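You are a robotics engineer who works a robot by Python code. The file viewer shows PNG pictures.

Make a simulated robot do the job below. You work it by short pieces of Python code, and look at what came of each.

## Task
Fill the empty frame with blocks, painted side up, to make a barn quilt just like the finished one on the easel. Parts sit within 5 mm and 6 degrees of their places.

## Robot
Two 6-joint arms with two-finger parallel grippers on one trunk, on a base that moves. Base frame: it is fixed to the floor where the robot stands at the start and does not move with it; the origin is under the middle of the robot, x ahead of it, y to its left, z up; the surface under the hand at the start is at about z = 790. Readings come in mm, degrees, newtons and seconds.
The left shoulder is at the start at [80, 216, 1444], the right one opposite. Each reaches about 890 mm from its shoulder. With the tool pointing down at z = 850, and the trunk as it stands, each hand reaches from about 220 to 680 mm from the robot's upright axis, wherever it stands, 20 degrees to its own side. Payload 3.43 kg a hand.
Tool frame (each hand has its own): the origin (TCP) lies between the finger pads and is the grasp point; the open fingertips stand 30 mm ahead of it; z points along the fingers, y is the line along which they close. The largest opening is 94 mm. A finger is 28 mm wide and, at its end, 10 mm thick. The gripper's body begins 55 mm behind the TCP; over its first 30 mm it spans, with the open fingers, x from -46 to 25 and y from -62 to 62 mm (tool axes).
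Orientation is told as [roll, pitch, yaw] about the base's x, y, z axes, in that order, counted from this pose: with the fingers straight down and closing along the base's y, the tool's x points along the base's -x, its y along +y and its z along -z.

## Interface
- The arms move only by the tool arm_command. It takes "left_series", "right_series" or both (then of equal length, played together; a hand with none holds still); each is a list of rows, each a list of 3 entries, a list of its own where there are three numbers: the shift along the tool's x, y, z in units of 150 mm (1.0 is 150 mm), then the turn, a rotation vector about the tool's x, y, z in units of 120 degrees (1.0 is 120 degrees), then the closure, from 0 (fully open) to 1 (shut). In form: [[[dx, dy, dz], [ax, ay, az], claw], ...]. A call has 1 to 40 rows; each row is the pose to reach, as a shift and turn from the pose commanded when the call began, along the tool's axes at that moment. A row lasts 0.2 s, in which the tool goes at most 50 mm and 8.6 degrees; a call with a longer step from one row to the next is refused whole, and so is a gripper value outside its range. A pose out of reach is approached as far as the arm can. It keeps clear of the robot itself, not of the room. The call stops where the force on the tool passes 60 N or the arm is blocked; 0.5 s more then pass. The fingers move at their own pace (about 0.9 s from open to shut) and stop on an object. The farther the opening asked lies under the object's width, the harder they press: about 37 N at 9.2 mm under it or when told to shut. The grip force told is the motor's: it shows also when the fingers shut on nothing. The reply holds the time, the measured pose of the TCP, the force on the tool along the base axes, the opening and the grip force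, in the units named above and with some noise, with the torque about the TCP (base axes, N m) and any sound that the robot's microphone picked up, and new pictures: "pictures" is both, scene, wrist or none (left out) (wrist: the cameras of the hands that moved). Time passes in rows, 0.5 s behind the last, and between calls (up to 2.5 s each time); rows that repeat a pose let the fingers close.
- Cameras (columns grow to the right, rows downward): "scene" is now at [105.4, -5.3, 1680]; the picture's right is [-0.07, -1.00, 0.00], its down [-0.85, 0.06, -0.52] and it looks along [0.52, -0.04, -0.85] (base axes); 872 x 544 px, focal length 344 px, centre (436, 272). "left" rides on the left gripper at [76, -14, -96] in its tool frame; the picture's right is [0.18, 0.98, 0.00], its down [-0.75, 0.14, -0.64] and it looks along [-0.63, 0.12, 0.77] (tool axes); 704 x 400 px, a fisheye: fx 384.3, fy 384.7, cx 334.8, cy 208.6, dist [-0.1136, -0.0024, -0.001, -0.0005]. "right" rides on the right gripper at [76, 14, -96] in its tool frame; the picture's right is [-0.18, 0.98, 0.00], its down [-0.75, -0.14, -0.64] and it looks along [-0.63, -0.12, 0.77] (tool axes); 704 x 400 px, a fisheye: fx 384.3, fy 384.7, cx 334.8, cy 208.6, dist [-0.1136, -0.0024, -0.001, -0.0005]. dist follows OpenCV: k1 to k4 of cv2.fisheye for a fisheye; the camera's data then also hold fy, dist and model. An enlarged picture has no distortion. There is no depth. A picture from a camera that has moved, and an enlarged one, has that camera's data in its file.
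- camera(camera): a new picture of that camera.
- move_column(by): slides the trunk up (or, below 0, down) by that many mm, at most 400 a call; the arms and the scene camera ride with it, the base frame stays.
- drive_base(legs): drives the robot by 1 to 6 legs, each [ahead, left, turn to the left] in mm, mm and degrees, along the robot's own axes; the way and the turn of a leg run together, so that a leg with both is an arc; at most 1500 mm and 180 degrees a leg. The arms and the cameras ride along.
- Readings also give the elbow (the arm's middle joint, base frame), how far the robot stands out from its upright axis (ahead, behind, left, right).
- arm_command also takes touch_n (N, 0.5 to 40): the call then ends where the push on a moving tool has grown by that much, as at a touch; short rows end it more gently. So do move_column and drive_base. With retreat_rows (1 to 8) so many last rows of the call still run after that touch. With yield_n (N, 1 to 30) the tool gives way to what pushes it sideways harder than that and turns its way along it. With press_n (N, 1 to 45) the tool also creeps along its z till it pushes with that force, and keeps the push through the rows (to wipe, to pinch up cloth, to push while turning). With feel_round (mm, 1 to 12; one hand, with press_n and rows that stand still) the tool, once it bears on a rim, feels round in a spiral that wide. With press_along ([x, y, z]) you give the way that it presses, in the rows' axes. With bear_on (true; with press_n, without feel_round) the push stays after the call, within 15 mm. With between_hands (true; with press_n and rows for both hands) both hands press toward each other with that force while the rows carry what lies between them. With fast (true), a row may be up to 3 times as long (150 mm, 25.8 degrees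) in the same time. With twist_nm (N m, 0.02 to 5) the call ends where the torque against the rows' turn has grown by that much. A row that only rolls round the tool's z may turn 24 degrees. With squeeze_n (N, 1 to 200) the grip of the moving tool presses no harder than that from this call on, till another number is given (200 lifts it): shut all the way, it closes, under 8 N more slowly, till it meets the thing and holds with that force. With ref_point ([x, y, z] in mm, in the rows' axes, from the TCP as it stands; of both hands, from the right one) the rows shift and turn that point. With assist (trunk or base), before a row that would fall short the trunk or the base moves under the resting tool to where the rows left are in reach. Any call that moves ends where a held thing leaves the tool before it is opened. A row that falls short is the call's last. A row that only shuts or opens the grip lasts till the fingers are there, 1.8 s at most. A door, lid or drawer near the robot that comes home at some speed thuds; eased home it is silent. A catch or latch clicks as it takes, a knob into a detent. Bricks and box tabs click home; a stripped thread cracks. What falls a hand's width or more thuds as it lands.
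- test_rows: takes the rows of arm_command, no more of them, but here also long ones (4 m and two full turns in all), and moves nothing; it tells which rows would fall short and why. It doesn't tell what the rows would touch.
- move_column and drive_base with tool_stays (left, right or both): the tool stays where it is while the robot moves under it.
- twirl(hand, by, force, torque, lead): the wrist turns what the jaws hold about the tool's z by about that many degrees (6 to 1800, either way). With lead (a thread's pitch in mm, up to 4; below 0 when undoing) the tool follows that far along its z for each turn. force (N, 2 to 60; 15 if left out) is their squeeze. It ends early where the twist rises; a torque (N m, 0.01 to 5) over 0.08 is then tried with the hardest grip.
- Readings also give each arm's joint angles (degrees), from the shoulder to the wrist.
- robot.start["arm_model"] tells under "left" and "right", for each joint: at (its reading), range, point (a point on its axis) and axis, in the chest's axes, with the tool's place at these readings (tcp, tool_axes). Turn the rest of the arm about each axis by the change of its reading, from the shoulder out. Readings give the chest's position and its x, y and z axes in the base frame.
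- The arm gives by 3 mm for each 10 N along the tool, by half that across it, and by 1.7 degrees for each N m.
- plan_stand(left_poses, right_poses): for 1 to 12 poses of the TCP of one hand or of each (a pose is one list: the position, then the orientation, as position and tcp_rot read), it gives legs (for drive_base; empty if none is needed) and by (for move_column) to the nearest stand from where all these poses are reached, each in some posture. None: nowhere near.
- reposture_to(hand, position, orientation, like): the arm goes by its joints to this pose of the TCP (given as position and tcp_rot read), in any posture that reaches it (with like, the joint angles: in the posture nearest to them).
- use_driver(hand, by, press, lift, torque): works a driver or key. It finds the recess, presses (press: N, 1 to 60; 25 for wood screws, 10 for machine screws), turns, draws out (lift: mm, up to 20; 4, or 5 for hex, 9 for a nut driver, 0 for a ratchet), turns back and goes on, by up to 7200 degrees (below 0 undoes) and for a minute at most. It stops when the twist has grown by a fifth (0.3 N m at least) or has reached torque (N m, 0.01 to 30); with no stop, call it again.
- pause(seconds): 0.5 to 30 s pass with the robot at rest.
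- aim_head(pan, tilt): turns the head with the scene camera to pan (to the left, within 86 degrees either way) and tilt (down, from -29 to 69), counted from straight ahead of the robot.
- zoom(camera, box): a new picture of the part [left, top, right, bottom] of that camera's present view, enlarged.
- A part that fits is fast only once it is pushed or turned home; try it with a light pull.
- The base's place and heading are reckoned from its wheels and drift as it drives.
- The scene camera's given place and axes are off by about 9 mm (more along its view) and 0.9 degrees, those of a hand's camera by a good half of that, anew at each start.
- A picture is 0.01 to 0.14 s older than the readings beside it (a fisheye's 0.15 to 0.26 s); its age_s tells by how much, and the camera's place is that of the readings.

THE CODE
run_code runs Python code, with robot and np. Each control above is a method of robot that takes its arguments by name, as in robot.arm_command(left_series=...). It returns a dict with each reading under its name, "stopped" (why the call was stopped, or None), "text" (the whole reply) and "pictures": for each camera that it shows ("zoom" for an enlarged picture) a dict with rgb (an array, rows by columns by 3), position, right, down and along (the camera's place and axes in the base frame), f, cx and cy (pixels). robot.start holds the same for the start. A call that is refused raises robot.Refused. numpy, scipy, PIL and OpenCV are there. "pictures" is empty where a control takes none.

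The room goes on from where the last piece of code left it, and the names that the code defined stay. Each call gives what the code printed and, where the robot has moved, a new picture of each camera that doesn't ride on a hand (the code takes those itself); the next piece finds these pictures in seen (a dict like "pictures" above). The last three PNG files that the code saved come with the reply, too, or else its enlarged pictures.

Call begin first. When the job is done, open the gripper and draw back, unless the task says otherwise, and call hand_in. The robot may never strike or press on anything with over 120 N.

Request:
begin()

```text
The code runs in /workdir/runs/start0.
clock: 0.0
left_position: [633.9, 125.4, 1073.8]
left_tcp_rot: [-0.1, 0.1, 0.0]
left_force: [0.1, 0.2, 0.3]
left_torque: [-0.01, -0.03, 0.0]
left_opening: 94.2
left_gripper_force: 0.0
left_joint angles: [-9.3, 38.9, 0.0, 74.8, 0.0, -113.7, 9.3]
left_elbow: [333.8, 174.4, 1185.1]
right_position: [497.3, -399.8, 1009.9]
right_tcp_rot: [0.0, 0.0, 0.0]
right_force: [-0.8, 0.2, -1.2]
right_torque: [0.02, 0.0, -0.02]
right_opening: 94.1
right_gripper_force: 0.0
right_joint angles: [23.8, 19.0, 0.0, 96.2, 0.0, -115.1, -23.8]
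right_elbow: [220.9, -275.4, 1115.8]
trunk travel left (down, up): [-775.0, 65.0]
robot x, y, heading: [-1.4, -2.4, 0.1]
stands out: [681.0, 332.0, 304.0, 462.0]
chest position: [1.4, 0.5, 1443.6]
chest axes: [[1.0, 0.0, -0.0003], [0.0, 1.0, 0.0001], [0.0003, -0.0001, 1.0]]
head pan, tilt: [-3.9, 58.4]
at 0 s; pictures: scene
```

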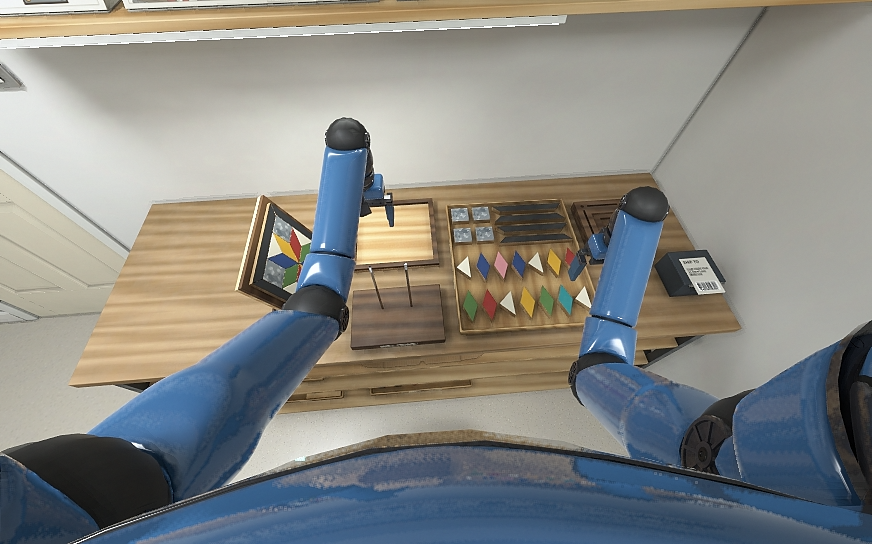

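```python
import numpy as np, cv2
from PIL import Image
print(robot.start.keys())
print(robot.start['arm_model'])
def save(p,name):
    Image.fromarray(np.asarray(p['rgb']).astype(np.uint8)).save(name)
r=robot.zoom(camera='scene',box=[220,180,360,320]); save(r['pictures']['zoom'],'a.png')
print({k:v for k,v in r['pictures']['zoom'].items() if k!='rgb'}, r['pictures']['zoom']['rgb'].shape)
r=robot.zoom(camera='scene',box=[430,185,630,345]); save(r['pictures']['zoom'],'b.png')
r=robot.zoom(camera='scene',box=[320,185,480,360]); save(r['pictures']['zoom'],'c.png')
```

```text
dict_keys(['stopped', 'text', 'clock', 'left_position', 'left_tcp_rot', 'left_force', 'left_torque', 'left_opening', 'left_gripper_force', 'left_joint angles', 'left_elbow', 'right_position', 'right_tcp_rot', 'right_force', 'right_torque', 'right_opening', 'right_gripper_force', 'right_joint angles', 'right_elbow', 'trunk travel left (down, up)', 'robot x, y, heading', 'stands out', 'chest position', 'chest axes', 'head pan, tilt', 'pictures', 'arm_model'])
{'left': {'at': [-9.32, 38.94, 0.0, 74.81, 0.0, -113.74, 9.31], 'range': [[-107.0, 107.0], [-66.0, 124.0], [0.0, 0.0], [2.0, 147.0], [-164.0, 164.0], [-115.0, 115.0], [-172.0, 172.0]], 'point': [[79.6, 215.7, 102.1], [79.6, 215.7, 0.2], [147.1, 204.6, -84.3], [332.9, 174.1, -258.4], [439.4, 156.7, -251.3], [634.4, 124.7, -164.3], [634.4, 124.7, -234.3]], 'axis': [[-0.0003, 0.0001, 1.0], [-0.162, -0.9868, 0.0], [0.0, 0.0, 0.0], [-0.162, -0.9868, 0.0], [-0.9032, 0.1482, -0.4029], [-0.1619, -0.9868, 0.0], [-0.0003, 0.0, 1.0]], 'slides': [False, False, False, False, False, False, False], 'tcp': [634.4, 124.7, -369.3], 'tool_axes': [[-1.0, 0.0001, -0.0003], [0.0001, 1.0, 0.0], [0.0003, 0.0, -1.0]]}, 'right': {'at': [23.8, 18.97, 0.0, 96.18, 0.0, -115.15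, -23.8], 'range': [[-107.0, 107.0], [-66.0, 124.0], [0.0, 0.0], [2.0, 147.0], [-164.0, 164.0], [-115.0, 115.0], [-172.0, 172.0]], 'point': [[79.6, -215.5, 102.1], [79.6, -215.5, 0.2], [112.0, -229.8, -102.6], [219.5, -277.2, -330.4], [318.1, -320.7, -320.7], [496.9, -399.6, -228.9], [496.9, -399.6, -298.9]], 'axis': [[0.0003, -0.0001, -1.0], [-0.4036, -0.915, -0.0001], [0.0, 0.0, 0.0], [-0.4036, -0.915, -0.0001], [0.8281, -0.3653, 0.4252], [-0.4036, -0.9149, 0.0], [0.0003, -0.0001, -1.0]], 'slides': [False, False, False, False, False, False, False], 'tcp': [496.9, -399.6, -433.9], 'tool_axes': [[-1.0, 0.0001, -0.0003], [0.0001, 1.0, -0.0001], [0.0003, -0.0001, -1.0]]}}
{'position': array([ 105.4,   -5.3, 1680. ]), 'right': array([-0.0683, -0.9977,  0.    ]), 'down': array([-0.8501,  0.0582, -0.5233]), 'along': array([ 0.5221, -0.0357, -0.8521]), 'f': 1335.0, 'cx': 1003.3, 'cy': 357.5, 'age_s': 0.105} (544, 872, 3)
at 0 s; pictures: a.png, b.png, c.png
```

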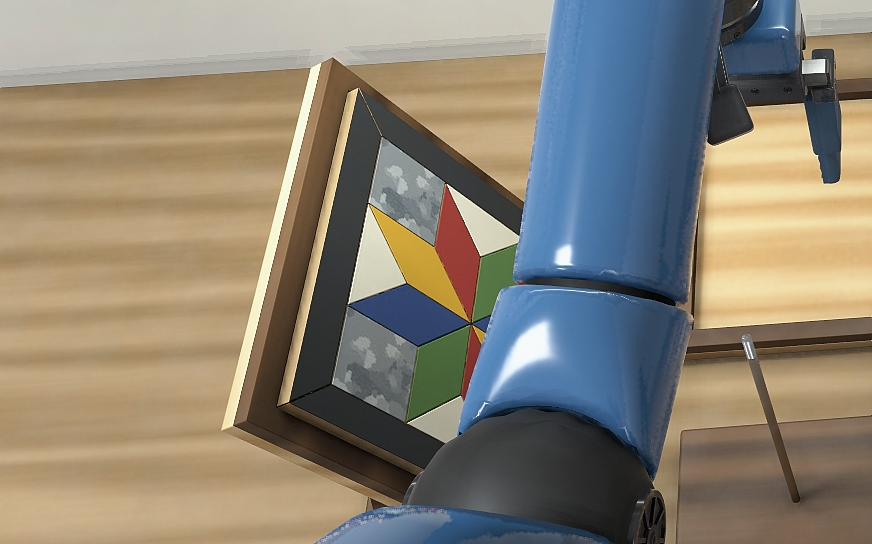

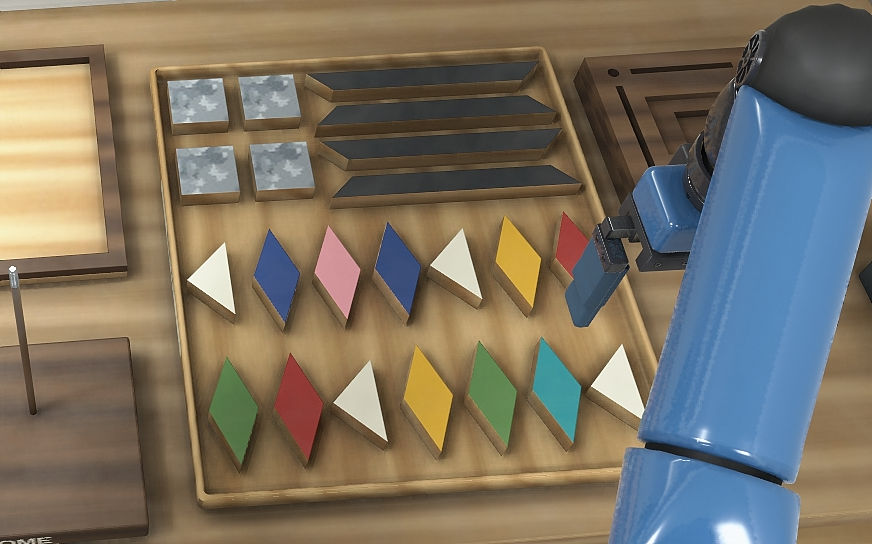

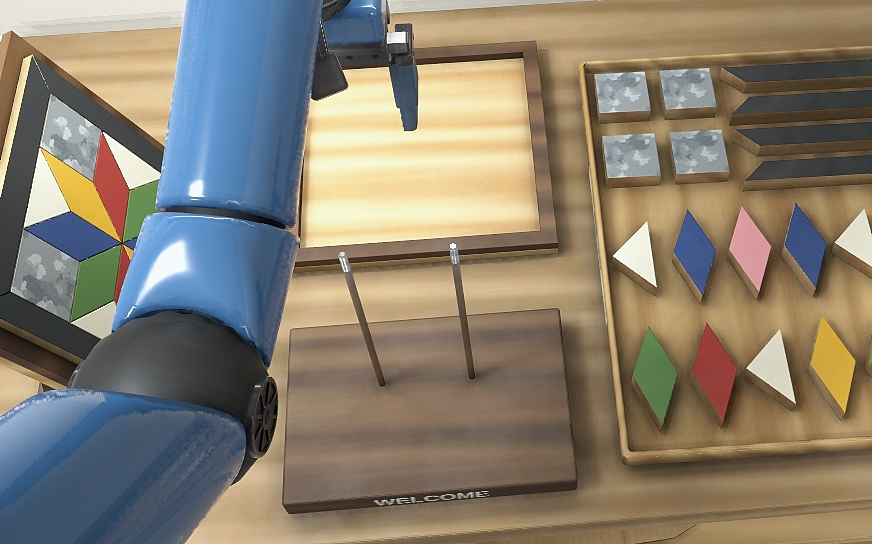

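```python
r=robot.camera(camera='left'); print(r['text']); pl=r['pictures']['left']; save(pl,'a.png')
print({k:v for k,v in pl.items() if k!='rgb'})
r=robot.camera(camera='right'); pr=r['pictures']['right']; save(pr,'b.png')
print({k:v for k,v in pr.items() if k!='rgb'})
r=robot.zoom(camera='scene',box=[540,170,760,340]); save(r['pictures']['zoom'],'c.png')
```

```text
taken
{'position': array([ 558.9,  110.9, 1170.6]), 'right': array([-1.855e-01,  9.826e-01, -7.000e-04]), 'down': array([0.7532, 0.1427, 0.6421]), 'along': array([ 0.6311,  0.1185, -0.7666]), 'f': 384.3, 'cx': 334.8, 'cy': 208.6, 'fy': 384.7, 'dist': array([-0.1136, -0.0024, -0.001 , -0.0005]), 'model': 'fisheye', 'age_s': 0.227}
{'position': array([ 421.1, -384.7, 1105.1]), 'right': array([0.1854, 0.9827, 0.0013]), 'down': array([ 0.753 , -0.1429,  0.6423]), 'along': array([ 0.6314, -0.118 , -0.7664]), 'f': 384.3, 'cx': 334.8, 'cy': 208.6, 'fy': 384.7, 'dist': array([-0.1136, -0.0024, -0.001 , -0.0005]), 'model': 'fisheye', 'age_s': 0.203}
at 0 s; pictures: a.png, b.png, c.png
```

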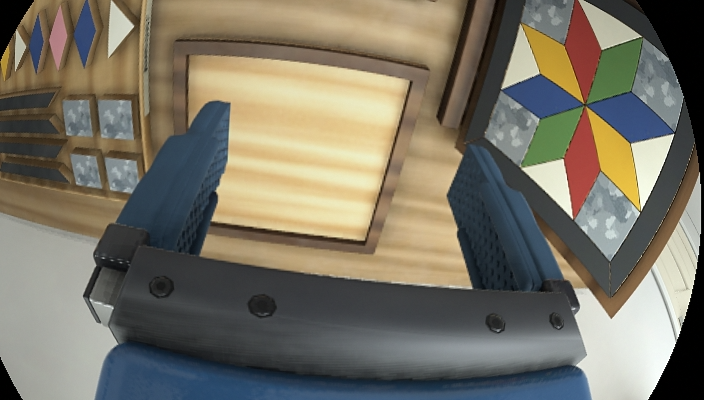

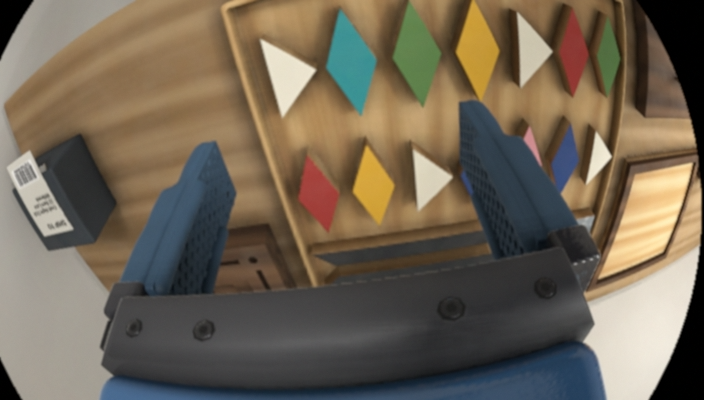

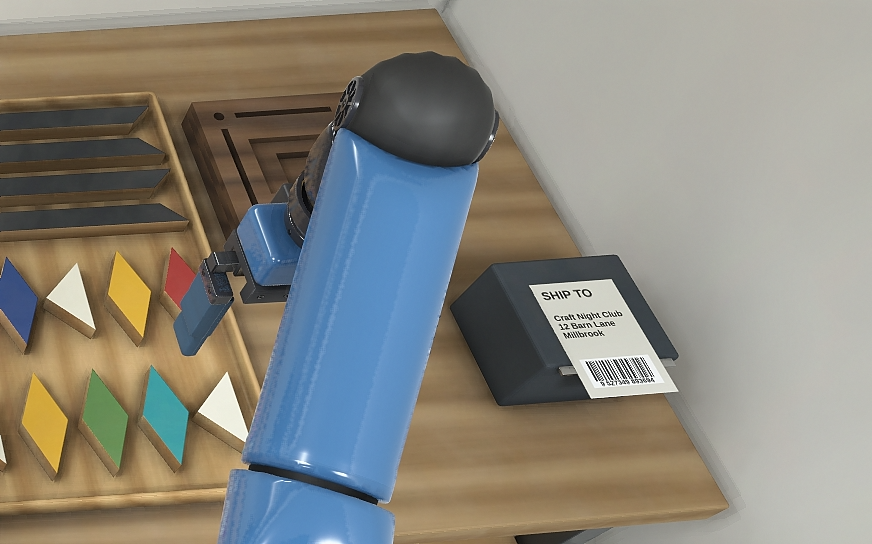

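```python
from scipy.spatial.transform import Rotation as Rot, Slerp
from scipy.optimize import least_squares
import pickle, time
R0=np.diag([-1.,1,-1])
def rpy2R(rpy): return Rot.from_euler('xyz',rpy,degrees=True).as_matrix()@R0
def R2rpy(R): return Rot.from_matrix(R@R0).as_euler('xyz',degrees=True)
def camR(p):
    M=np.array([p['right'],p['down'],p['along']]).T
    U,S,Vt=np.linalg.svd(M); return U@Vt
def rays_cam(p,uv):
    uv=np.atleast_2d(np.array(uv,float))
    x=(uv[:,0]-p['cx'])/p['f']; y=(uv[:,1]-p['cy'])/p.get('fy',p['f'])
    if p.get('model')=='fisheye':
        k=p['dist']; td=np.hypot(x,y); th=td.copy()
        for _ in range(20):
            t2=th*th
            f=th*(1+k[0]*t2+k[1]*t2**2+k[2]*t2**3+k[3]*t2**4)-td
            df=1+3*k[0]*t2+5*k[1]*t2**2+7*k[2]*t2**3+9*k[3]*t2**4
            th=th-f/df
        s=np.where(td>1e-9,np.sin(th)/np.maximum(td,1e-9),1)
        d=np.stack([x*s,y*s,np.cos(th)],1)
    else:
        d=np.stack([x,y,np.ones_like(x)],1); d/=np.linalg.norm(d,axis=1,keepdims=True)
    return d
def rays(p,uv): return rays_cam(p,uv)@camR(p).T
def onz(p,uv,z):
    d=rays(p,uv); o=np.array(p['position']); t=(z-o[2])/d[:,2]; return o+d*t[:,None]
def projc(p,c):
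    if p.get('model')=='fisheye':
        r=np.hypot(c[:,0],c[:,1]); th=np.arctan2(r,c[:,2]); k=p['dist']; t2=th*th
        td=th*(1+k[0]*t2+k[1]*t2**2+k[2]*t2**3+k[3]*t2**4)
        s=td/np.maximum(r,1e-9)
        return np.stack([p['cx']+p['f']*c[:,0]*s,p['cy']+p['fy']*c[:,1]*s],1)
    return np.stack([p['cx']+p['f']*c[:,0]/c[:,2],p['cy']+p.get('fy',p['f'])*c[:,1]/c[:,2]],1)
def proj(p,X):
    X=np.atleast_2d(np.array(X,float)); return projc(p,(X-np.array(p['position']))@camR(p))
def ortho(p,x0,x1,y0,y1,z,s=4):
    # top view: up = +x, left = +y
    xs=x1-(np.arange(int((x1-x0)*s))+.5)/s; ys=y1-(np.arange(int((y1-y0)*s))+.5)/s
    Y,X=np.meshgrid(ys,xs); P=np.stack([X.ravel(),Y.ravel(),np.full(X.size,z)],1)
    uv=proj(p,P).astype(np.float32)
    return cv2.remap(np.asarray(p['rgb']).astype(np.uint8),uv[:,0].reshape(X.shape),uv[:,1].reshape(X.shape),cv2.INTER_CUBIC)
def grid(im,x0,x1,y0,y1,s,step=20):
    im=im.copy()
    for x in range(int(np.ceil(x0/step)*step),int(x1),step):
        v=int((x1-x)*s); cv2.line(im,(0,v),(8,v),(255,0,0),1); cv2.putText(im,str(x),(10,v+4),0,.4,(255,0,0),1)
    for y in range(int(np.ceil(y0/step)*step),int(y1),step):
        u=int((y1-y)*s); cv2.line(im,(u,0),(u,8),(255,0,0),1); cv2.putText(im,str(y),(u-14,20),0,.4,(255,0,0),1)
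    return im
def sv(im,name): Image.fromarray(im).save(name)
ps=robot.start['pictures']['scene']
print(onz(ps,[[356,203],[432,199],[440,268],[352,274]],800))
print('tray',onz(ps,[[447,208],[562,200],[600,322],[460,333]],800))
print('stand',onz(ps,[[353,290],[440,285],[445,340],[351,346]],805))
print('easel',onz(ps,[[262,195],[236,290]],950))
im=ortho(ps,330,850,-560,480,800,1); sv(grid(im,330,850,-560,480,1,50),'a.png')
```

```text
[[940.28042027 212.48319331 800.        ]
 [940.95535616 -48.61721798 800.        ]
 [657.93660629 -55.24072754 800.        ]
 [654.75623405 209.27090526 800.        ]]
tray [[ 896.33424546  -96.84036459  800.        ]
 [ 905.67840271 -495.7068649   800.        ]
 [ 452.17516964 -482.54690551  800.        ]
 [ 446.59630358  -93.83149503  800.        ]]
stand [[596.919637   201.94801777 805.        ]
 [596.27284432 -50.59270737 805.        ]
 [427.74570391 -51.38512254 805.        ]
 [428.17377573 197.4958443  805.        ]]
easel [[847.68196874 448.14836288 950.        ]
 [534.77052156 449.56556893 950.        ]]
at 0 s; pictures: a.png
```

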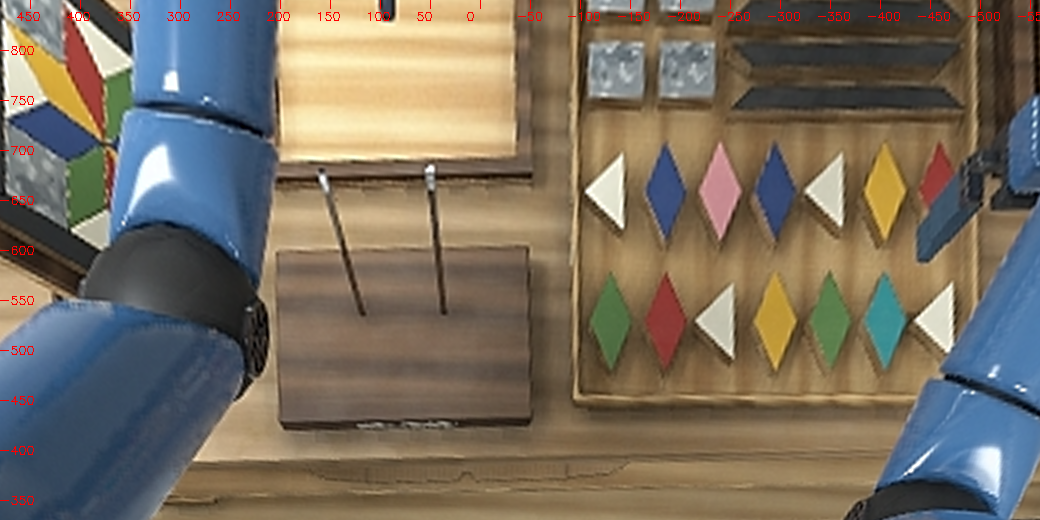

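```python
AM=robot.start['arm_model']
ST=dict(robot.start)
def upd(r):
    for k,v in r.items():
        if k!='pictures': ST[k]=v
    return r
def fk(hand,q,chest=None,axes=None,pts=False):
    m=AM[hand]; R=np.eye(3); t=np.zeros(3); P=[]
    for i in range(7):
        p=np.array(m['point'][i]); P.append(R@p+t)
        a=np.array(m['axis'][i])
        if np.linalg.norm(a)<.5: continue
        Ri=Rot.from_rotvec(a/np.linalg.norm(a)*np.radians(q[i]-m['at'][i])).as_matrix()
        t=R@(p-Ri@p)+t; R=R@Ri
    T=R@np.array(m['tcp'])+t; Rt=R@np.array(m['tool_axes']).T
    C=np.array(ST['chest position'] if chest is None else chest); A=np.array(ST['chest axes']).T if axes is None else axes
    if pts: return A@T+C,A@Rt,np.array(P)@A.T+C
    return A@T+C,A@Rt
def ik(hand,pos,R,q0=None,chest=None,axes=None):
    m=AM[hand]; idx=[0,1,3,4,5,6]
    q0=np.array(ST[hand+'_joint angles'] if q0 is None else q0,float)
    lo=np.array([m['range'][i][0] for i in idx]); hi=np.array([m['range'][i][1] for i in idx])
    def f(x):
        q=np.zeros(7); q[idx]=x; p,Rr=fk(hand,q,chest,axes)
        return np.r_[p-pos,300*Rot.from_matrix(Rr@R.T).as_rotvec()]
    s=least_squares(f,np.clip(q0[idx],lo+.01,hi-.01),bounds=(lo,hi))
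    q=np.zeros(7); q[idx]=s.x; return q,np.linalg.norm(s.fun)
print(fk('left',ST['left_joint angles']))
r=robot.plan_stand(right_poses=[[905,80,825,0,0,90],[800,185,825,0,0,0],[530,-450,825,0,0,0],[530,-130,825,0,0,0],[880,-370,825,0,0,90]]); print(r['text'])
r=robot.plan_stand(left_poses=[[905,80,825,0,0,90],[800,185,825,0,0,0],[530,-450,825,0,0,0],[530,-130,825,0,0,0],[880,-370,825,0,0,90]]); print(r['text'])
```

```text
(array([ 635.58818342,  125.45233606, 1073.67639991]), array([[-1.00000008e+00, -7.45219669e-05, -1.72261167e-04],
       [-7.45140606e-05,  9.99999999e-01,  1.28281940e-04],
       [ 1.72251607e-04,  1.28264774e-04, -1.00000007e+00]]))
legs: None
by: None
legs: None
by: None
at 0 s; pictures: scene
```

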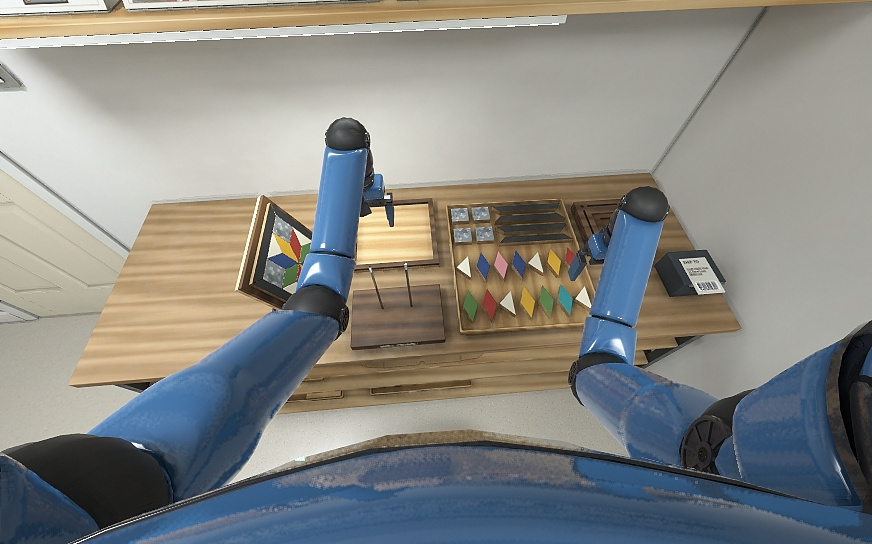

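```python
def tri(obs):
    A=np.zeros((3,3)); b=np.zeros(3); L=[]
    for p,uv in obs:
        d=rays(p,uv)[0]; o=np.array(p['position']); M=np.eye(3)-np.outer(d,d); A+=M; b+=M@o; L.append((M,o))
    X=np.linalg.solve(A,b); return X.round(1),[round(float(np.linalg.norm(M@(X-o))),1) for M,o in L]
np.set_printoptions(suppress=True,precision=2,linewidth=160)
r=robot.zoom(camera='scene',box=[320,185,480,360]); zc=r['pictures']['zoom']
r=robot.zoom(camera='scene',box=[430,185,630,345]); zb=r['pictures']['zoom']
print('frame near right outer',tri([(zc,[557,243]),(pl,[175,40])]))
print('frame near right inner floor',tri([(zc,[540,232]),(pl,[188,55])]))
print('white tri apex',tri([(zb,[188,279]),(pl,[134,27])]))
print('white tri apex',tri([(zb,[188,279]),(pr,[611,155])]))
print('teal near',tri([(zb,[573,441]),(pr,[343,9])]))
print('teal far',tri([(zb,[542,337]),(pr,[362,114])]))
for z in (790,):
    print(onz(pl,[[175,40],[430,68],[377,254]],z))
for p in ([905,80,825,0,0,90],[800,185,825,0,0,0],[530,-450,825,0,0,0],[880,-370,825,0,0,90],[800,80,825,0,0,0]):
    r=robot.plan_stand(right_poses=[p]); print(p,r['text'])
```

```text
frame near right outer (array([674.3, -49.4, 792.5]), [6.6, 6.6])
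frame near right inner floor (array([694.7, -34.2, 784.1]), [5.9, 5.9])
white tri apex (array([ 655.2, -104.1,  795.3]), [5.7, 5.7])
white tri apex (array([ 638.5, -103.8,  823.5]), [3.9, 3.9])
teal near (array([ 463.1, -387.4,  841.1]), [1.4, 1.4])
teal far (array([ 552.4, -387.4,  841.9]), [2.4, 2.4])
[[670.06 -45.02 790.  ]
 [662.05 233.04 790.  ]
 [945.23 245.91 790.  ]]
[905, 80, 825, 0, 0, 90] legs: [[75.0, 75.0, 0.0], [0.0, 0.0, 60.0]]
by: -300.0
[800, 185, 825, 0, 0, 0] legs: [[75.0, 150.0, 0.0], [0.0, 0.0, 60.0]]
by: -200.0
[530, -450, 825, 0, 0, 0] legs: [[75.0, 0.0, 0.0]]
by: -100.0
[880, -370, 825, 0, 0, 90] legs: [[150.0, -150.0, 0.0], [0.0, 0.0, 15.0]]
by: -300.0
[800, 80, 825, 0, 0, 0] legs: [[150.0, 225.0, 0.0], [0.0, 0.0, 15.0]]
by: -200.0
at 0 s; pictures: scene, 011_zoom.png, 012_zoom.png
```

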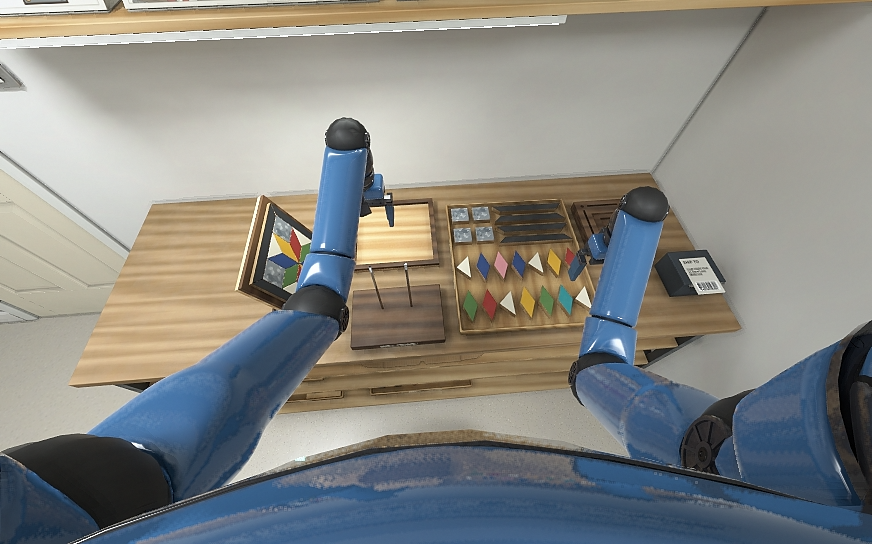

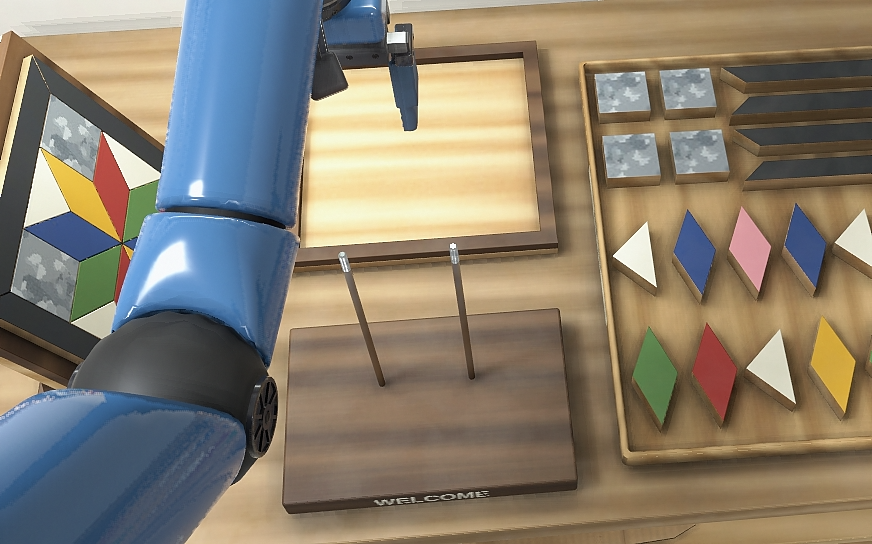

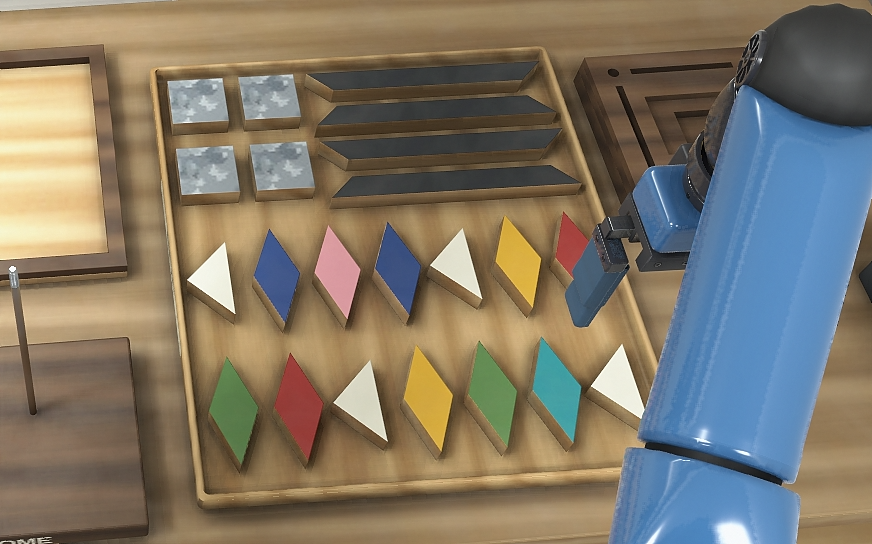

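```python
CL={'left':0.,'right':0.}
def pose(hand): return np.array(ST[hand+'_position'],float),rpy2R(ST[hand+'_tcp_rot'])
def mkrows(p0,Ra,wps,claw0,step=40,astep=7.5,ease=True):
    # wps: list of (pos,R,claw)
    rows=[]; pa,Rc,ca=p0,Ra,claw0
    for (pb,Rb,cb) in wps:
        pb=np.array(pb,float); rv=Rot.from_matrix(Rb@Rc.T).as_rotvec()
        n=max(1,int(np.ceil(max(np.linalg.norm(pb-pa)/step,np.degrees(np.linalg.norm(rv))/astep))))
        for i in range(1,n+1):
            s=i/n; p=pa+(pb-pa)*s; R=Rot.from_rotvec(rv*s).as_matrix()@Rc
            rows.append([list(Ra.T@(p-p0)/150),list(np.degrees(Rot.from_matrix(Ra.T@R).as_rotvec())/120),float(cb)])
        pa,Rc,ca=pb,Rb,cb
    return rows
def go(hand,pos=None,rpy=None,claw=None,via=(),step=40,astep=7.5,hold=0,quiet=False,**kw):
    p0,Ra=pose(hand)
    if claw is not None: CL[hand]=claw
    R=Ra if rpy is None else (rpy2R(rpy) if np.ndim(rpy)==1 else rpy)
    pos=p0 if pos is None else pos
    wps=[(v[0],rpy2R(v[1]),CL[hand]) for v in via]+[(pos,R,CL[hand])]
    rows=mkrows(p0,Ra,wps,CL[hand],step,astep); rows+= [rows[-1]]*hold
    r=upd(robot.arm_command(**{hand+'_series':rows},**kw))
    if not quiet or r['stopped']: print(hand,r[hand+'_position'],r[hand+'_tcp_rot'],'F',r[hand+'_force'],'open',r[hand+'_opening'],'stop',r['stopped'])
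    return r
def snap(hand):
    r=robot.camera(camera=hand); p=dict(r['pictures'][hand]); 
    if hand!='scene':
        p['tcp']=np.array(ST[hand+'_position']); p['rot']=np.array(ST[hand+'_tcp_rot']); p['hand']=hand
    return p
V=[]
r=go('left',[634,125,1080],[0,0,60]); print(r['text'])
p=snap('left'); V.append(p); save(p,'a.png')
r=robot.camera(camera='left'); print(r.keys())
r=robot.zoom(camera='left',box=[150,0,560,260]); save(r['pictures']['zoom'],'b.png')
```

```text
left [634.0, 123.5, 1081.0] [-0.1, -0.1, 60.0] F [1.3, -0.9, 0.1] open 94.2 stop None
clock: 2.4
left_position: [634.0, 123.5, 1081.0]
left_tcp_rot: [-0.1, -0.1, 60.0]
left_force: [1.3, -0.9, 0.1]
left_torque: [0.0, 0.02, -0.02]
left_opening: 94.2
left_gripper_force: 0.0
left_joint angles: [-9.4, 39.3, 0.0, 75.5, -0.1, -114.6, 69.4]
left_elbow: [332.8, 174.6, 1184.6]
right_position: [497.4, -399.9, 1009.6]
right_tcp_rot: [0.0, 0.0, 0.0]
right_force: [0.3, 0.0, 0.2]
right_torque: [0.01, 0.03, 0.0]
right_opening: 94.1
right_gripper_force: 0.0
right_joint angles: [23.8, 19.0, 0.0, 96.1, 0.0, -115.1, -23.8]
right_elbow: [220.9, -275.4, 1115.8]
left joints allow a turn about the tool's z of: [240.0, -100.0]
trunk travel left (down, up): [-775.0, 65.0]
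robot x, y, heading: [-1.4, -2.4, 0.1]
stands out: [696.0, 332.0, 304.0, 462.0]
chest position: [1.2, 0.6, 1443.6]
chest axes: [[1.0, 0.0, -0.0001], [0.0, 1.0, 0.0], [0.0001, 0.0, 1.0]]
head pan, tilt: [-3.9, 58.4]
dict_keys(['stopped', 'text', 'taken', 'pictures'])
at 2 s; pictures: scene, a.png, b.png
```

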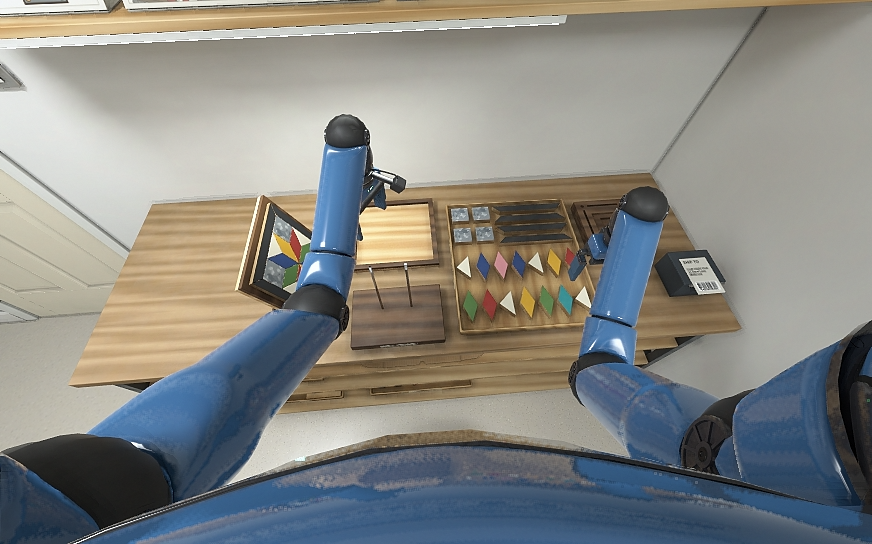

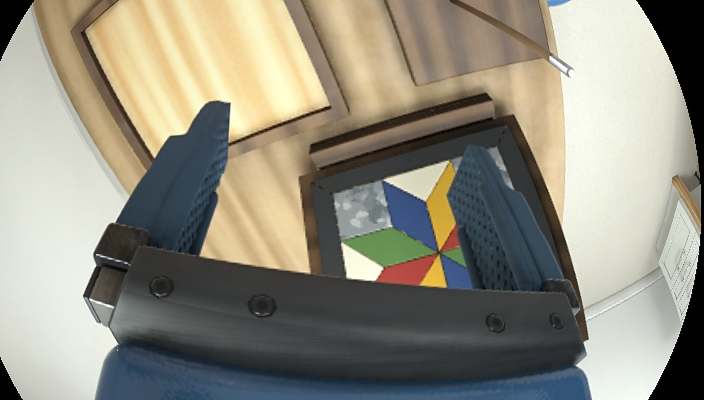

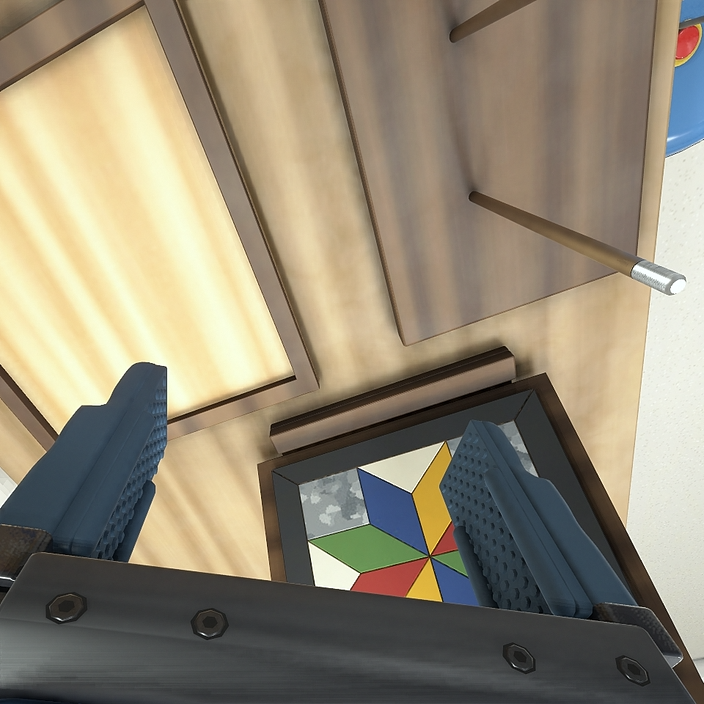

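```python
zl=r['pictures']['zoom']; print({k:v for k,v in zl.items() if k!='rgb'})
print('rod top L',tri([(zc,[343,255]),(zl,[678,286])]))
print('rod base L',tri([(zc,[381,385]),(zl,[472,196])]))
print('rod base R',tri([(zc,[472,378]),(zl,[453,38])]))
def zoom(cam,box):
    p=dict(robot.zoom(camera=cam,box=list(box))['pictures']['zoom'])
    if cam!='scene':
        p['tcp']=np.array(ST[cam+'_position']); p['rot']=np.array(ST[cam+'_tcp_rot']); p['hand']=cam
    return p
go('left',[650,60,1080],[0,0,100]); p=snap('left'); V.append(p); save(p,'a.png')
go('left',[660,60,1080],[0,0,150]); p=snap('left'); V.append(p); save(p,'b.png')
z=zoom('left',[150,0,560,260]); save(z,'c.png')
```

```text
{'position': array([ 608.8,   49.9, 1177.2]), 'right': array([-0.94,  0.33, -0.  ]), 'down': array([0.25, 0.72, 0.64]), 'along': array([ 0.22,  0.61, -0.77]), 'f': 458.0, 'cx': 300.0, 'cy': 501.6, 'age_s': 0.219}
rod top L (array([ 521.5,  115.3, 1040.4]), [3.4, 3.4])
rod base L (array([519.4, 117.7, 830.1]), [4.6, 4.6])
rod base R (array([521.3,  40. , 826.2]), [6.6, 6.6])
left [649.9, 59.8, 1077.7] [0.0, -0.3, 100.0] F [-0.8, 0.3, -0.1] open 94.2 stop None
left [661.3, 60.5, 1079.5] [0.3, -0.1, 149.8] F [0.7, -0.6, -0.3] open 94.2 stop None
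at 6 s; pictures: scene, a.png, b.png, c.png
```

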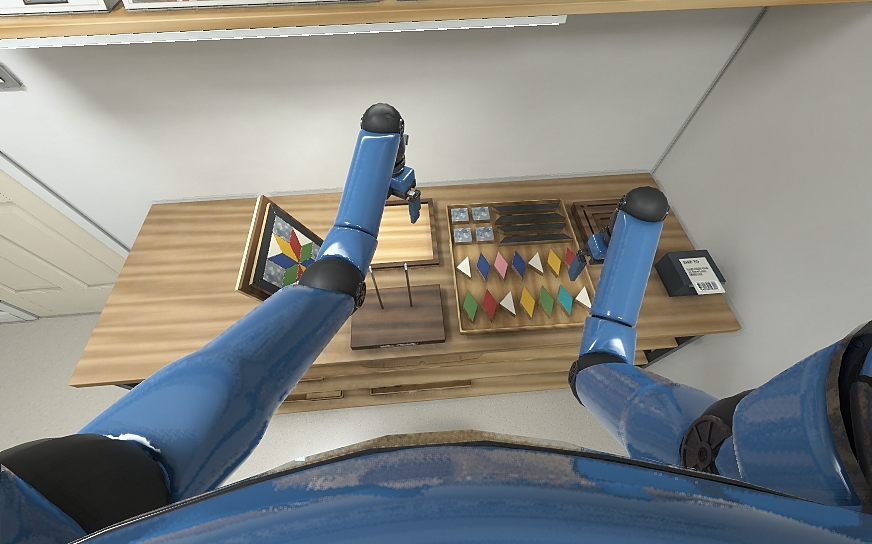

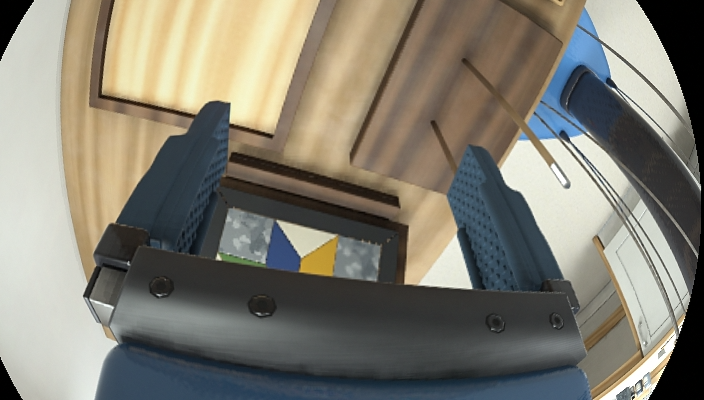

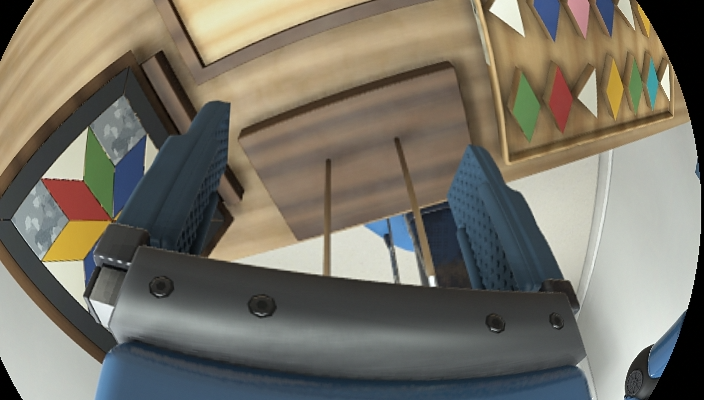

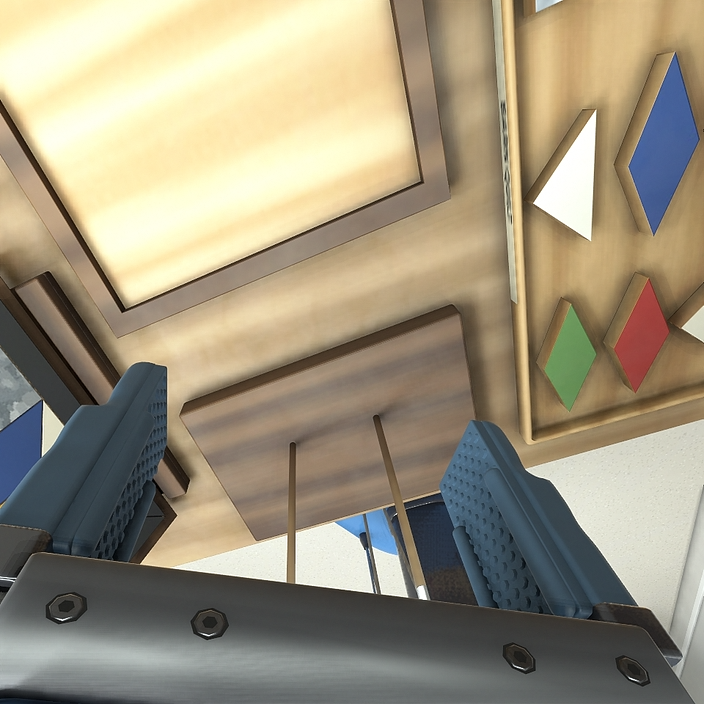

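```python
go('left',[660,100,1080],[0,0,-60],via=[([660,100,1080],[0,0,45])]); p=snap('left'); V.append(p); save(p,'c.png')
print(ik('right',np.array([330,-330,960]),rpy2R([0,0,100])))
go('right',[330,-330,960],[0,0,100],via=[([400,-380,990],[0,0,30])]); pr2=snap('right'); save(pr2,'a.png')
zr2=zoom('right',[100,0,600,300]); save(zr2,'b.png'); print(ST['stands out'])
```

```text
left [660.0, 100.3, 1080.7] [0.4, 0.0, -60.1] F [0.4, -0.9, -0.2] open 94.2 stop None
(array([  24.77,  -11.23,    0.  ,  123.1 ,    0.  , -111.87, -124.78]), np.float64(1.9820096222174974e-12))
right [480.1, -396.3, 1004.6] [-0.1, -0.4, 5.0] F [-0.3, -0.6, 1.0] open 94.1 stop None
[721.0, 332.0, 304.0, 460.0]
at 13 s; pictures: scene, c.png, a.png, b.png
```

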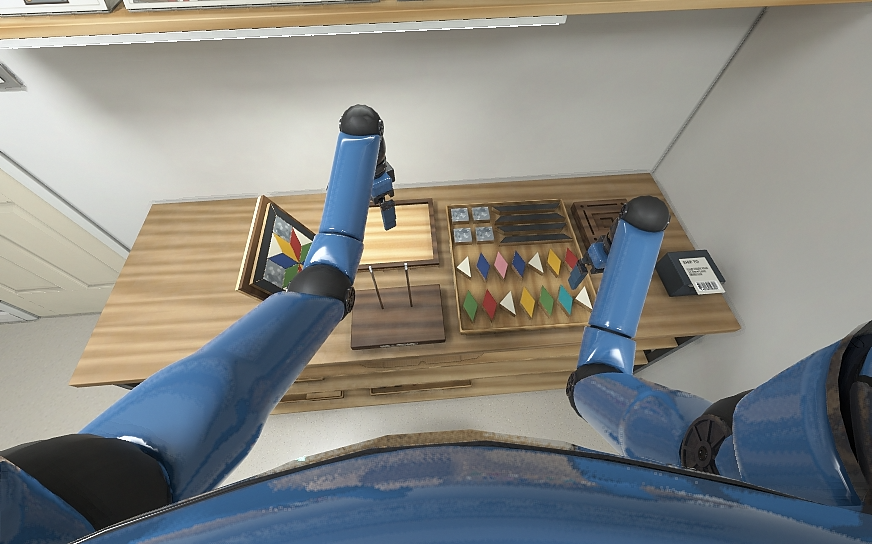

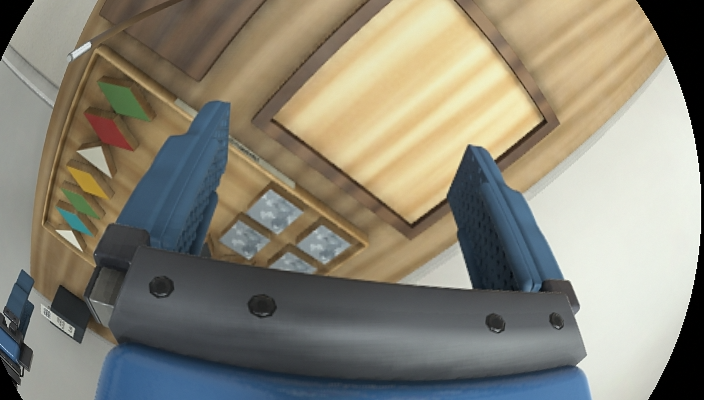

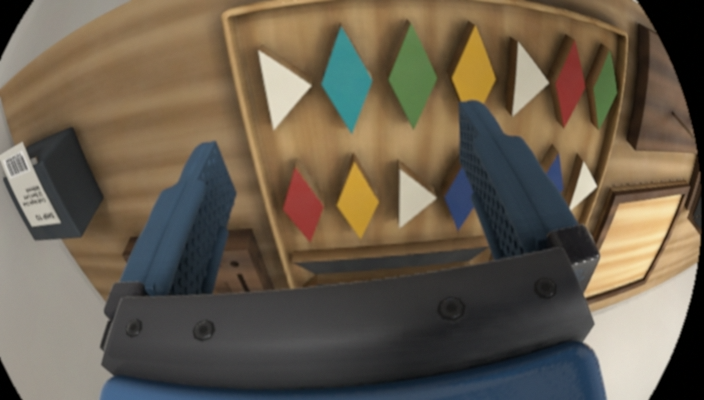

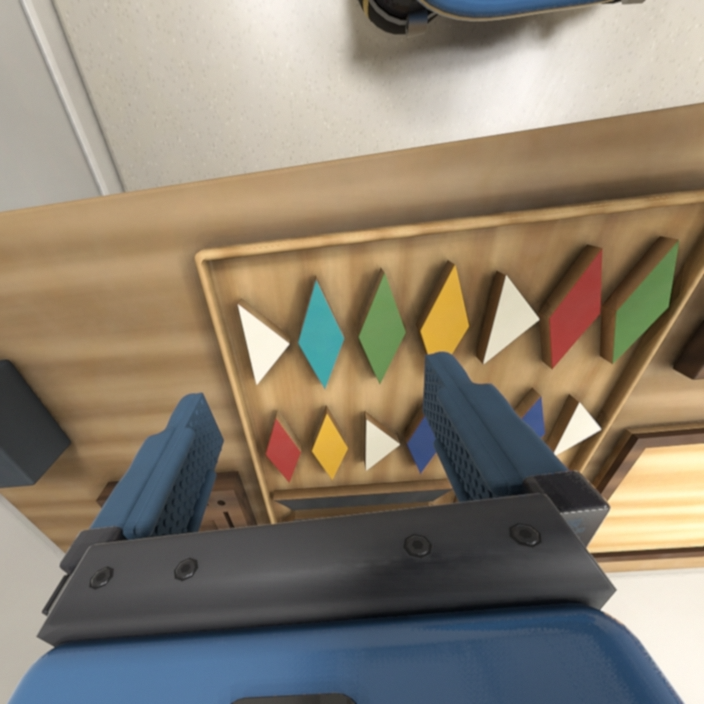

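```python
print(ST['text'])
print(onz(zr2,[[400,33],[470,20],[630,2]],100),onz(zr2,[[400,33],[470,20],[630,2]],250))
print(onz(zr2,[[0,212],[700,103]],790))
def go(hand,pos=None,rpy=None,claw=None,via=(),step=40,astep=7.5,hold=0,quiet=False,**kw):
    p0,Ra=pose(hand)
    if claw is not None: CL[hand]=claw
    R=Ra if rpy is None else (rpy2R(rpy) if np.ndim(rpy)==1 else rpy)
    pos=p0 if pos is None else np.array(pos,float)
    wps=[(v[0],rpy2R(v[1]),CL[hand]) for v in via]+[(pos,R,CL[hand])]
    rows=mkrows(p0,Ra,wps,CL[hand],step,astep); rows+= [rows[-1]]*hold
    r=upd(robot.arm_command(**{hand+'_series':rows},**kw))
    err=np.linalg.norm(pose(hand)[0]-pos)
    if not quiet or r['stopped']: print(hand,r[hand+'_position'],r[hand+'_tcp_rot'],'F',r[hand+'_force'],'open',r[hand+'_opening'],'stop',r['stopped'])
    if err>6 and 'touch_n' not in kw:
        print(r['text']); raise RuntimeError('fell short %.1f'%err)
    return r
go('right',[330,-340,940],[0,0,90],via=[([470,-390,950],[0,0,20])]); pr2=snap('right'); save(pr2,'a.png')
zr2=zoom('right',[100,0,600,300]); save(zr2,'b.png'); print(ST['stands out'])
```

```text
clock: 12.9
left_position: [659.1, 99.3, 1082.3]
left_tcp_rot: [0.2, -0.1, -59.9]
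left_force: [-0.1, -0.4, 0.7]
left_torque: [0.01, -0.03, -0.05]
left_opening: 94.2
left_gripper_force: 0.1
left_joint angles: [-11.3, 44.4, 0.0, 66.0, -0.3, -110.2, -48.7]
left_elbow: [358.3, 162.3, 1210.6]
right_position: [480.1, -396.3, 1004.6]
right_tcp_rot: [-0.1, -0.4, 5.0]
right_force: [-0.3, -0.6, 1.0]
right_torque: [-0.01, -0.04, 0.04]
right_opening: 94.1
right_gripper_force: 0.0
right_joint angles: [24.4, 16.2, 0.0, 99.4, 0.2, -115.1, -29.3]
right_elbow: [205.1, -271.8, 1106.2]
right hand out of reach, approached as far as the arm can: row 1 (row 1: joint 5 at its end (1 is at the shoulder); short by 9.0 mm and 3.0 degrees)
right joints allow a turn about the tool's z of: [200.0, -140.0]
trunk travel left (down, up): [-775.0, 65.0]
robot x, y, heading: [-1.5, -2.4, 0.1]
stands out: [721.0, 332.0, 304.0, 460.0]
chest position: [-0.2, 0.6, 1443.4]
chest axes: [[1.0, 0.0001, 0.0004], [-0.0001, 1.0, -0.0001], [-0.0004, 0.0001, 1.0]]
head pan, tilt: [-3.9, 58.4]
[[ 215.34 -193.33  100.  ]
 [ 212.56  -62.97  100.  ]
 [ 220.14  227.15  100.  ]] [[ 243.43 -222.51  250.  ]
 [ 241.06 -111.7   250.  ]
 [ 247.51  134.93  250.  ]]
[[ 401.79 -625.02  790.  ]
 [ 392.56 -130.12  790.  ]]
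right [332.8, -341.6, 939.2] [-0.1, 0.0, 89.9] F [0.3, 0.4, -1.3] open 94.1 stop None
[721.0, 332.0, 304.0, 445.0]
at 16 s; pictures: scene, a.png, b.png
```

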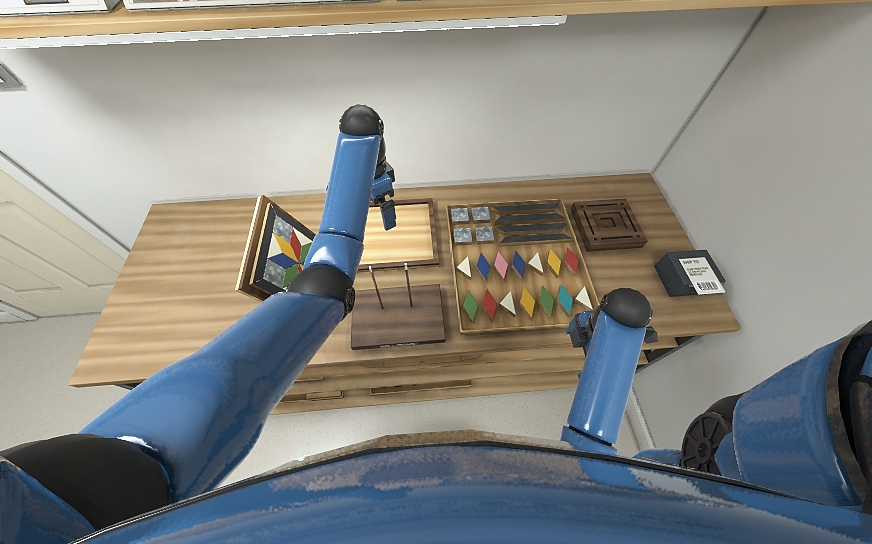

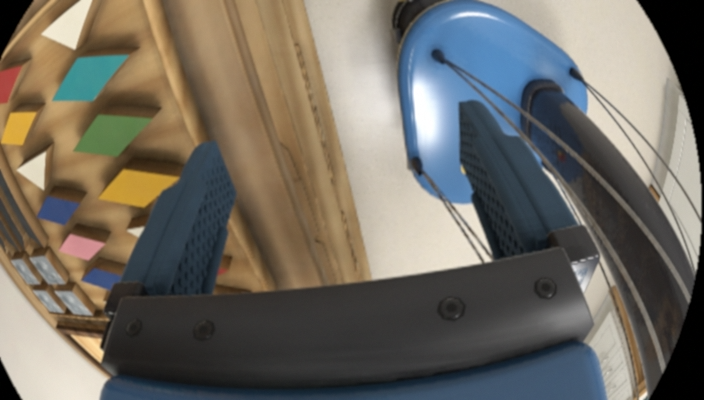

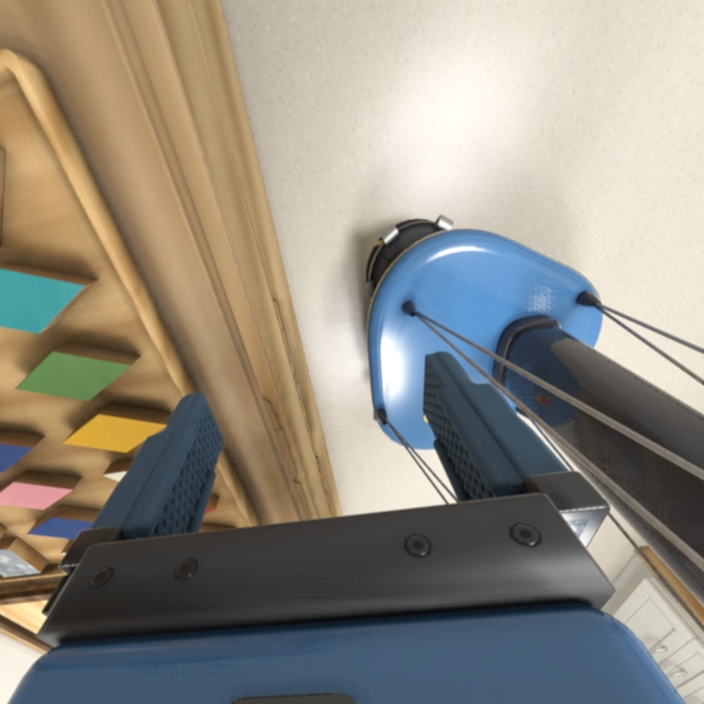

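```python
z1=zoom('scene',[230,320,690,440]); save(z1,'a.png')
go('right',[300,-340,900],[0,-25,30]); pr3=snap('right'); zr3=zoom('right',[0,0,704,300]); save(zr3,'b.png')
z3=zoom('left',[150,70,330,220]); save(z3,'c.png')
```

```text
right [316.0, -338.8, 920.4] [-3.2, -12.3, 60.7] F [0.2, 1.1, 0.7] open 94.1 stop None
clock: 17.2
left_position: [659.1, 99.3, 1082.2]
left_tcp_rot: [0.2, 0.0, -59.9]
left_force: [-0.9, 0.5, 0.2]
left_torque: [-0.02, 0.0, 0.0]
left_opening: 94.2
left_gripper_force: 0.0
left_joint angles: [-11.3, 44.3, 0.0, 66.2, -0.3, -110.3, -48.6]
left_elbow: [356.5, 159.3, 1209.7]
right_position: [316.0, -338.8, 920.4]
right_tcp_rot: [-3.2, -12.3, 60.7]
right_force: [0.2, 1.1, 0.7]
right_torque: [0.0, -0.03, 0.01]
right_opening: 94.1
right_gripper_force: 0.1
right_joint angles: [37.4, -15.3, 0.0, 118.4, 13.0, -101.3, -95.0]
right_elbow: [28.9, -177.0, 1083.8]
right hand out of reach, approached as far as the arm can: row 5 (row 5: the arm would meet the robot's body; short by 3.0 mm and 4.0 degrees)
right joints allow a turn about the tool's z of: [260.0, -70.0]
trunk travel left (down, up): [-775.0, 65.0]
robot x, y, heading: [-1.4, -2.4, 0.1]
stands out: [721.0, 332.0, 304.0, 441.0]
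chest position: [0.7, 0.1, 1443.6]
chest axes: [[1.0, 0.0, 0.0], [0.0, 1.0, 0.0], [0.0, 0.0, 1.0]]
head pan, tilt: [-3.9, 58.4]
Traceback (most recent call last):
  File "code10", line 3, in <module>
    go('right',[300,-340,900],[0,-25,30]); pr3=snap('right'); zr3=zoom('right',[0,0,704,300]); save(zr3,'b.png')
    ~~^^^^^^^^^^^^^^^^^^^^^^^^^^^^^^^^^^^
  File "code9", line 16, in go
    print(r['text']); raise RuntimeError('fell short %.1f'%err)
                      ^^^^^^^^^^^^^^^^^^^^^^^^^^^^^^^^^^^^^^^^^
RuntimeError: fell short 26.0
at 17 s; pictures: scene, a.png
```

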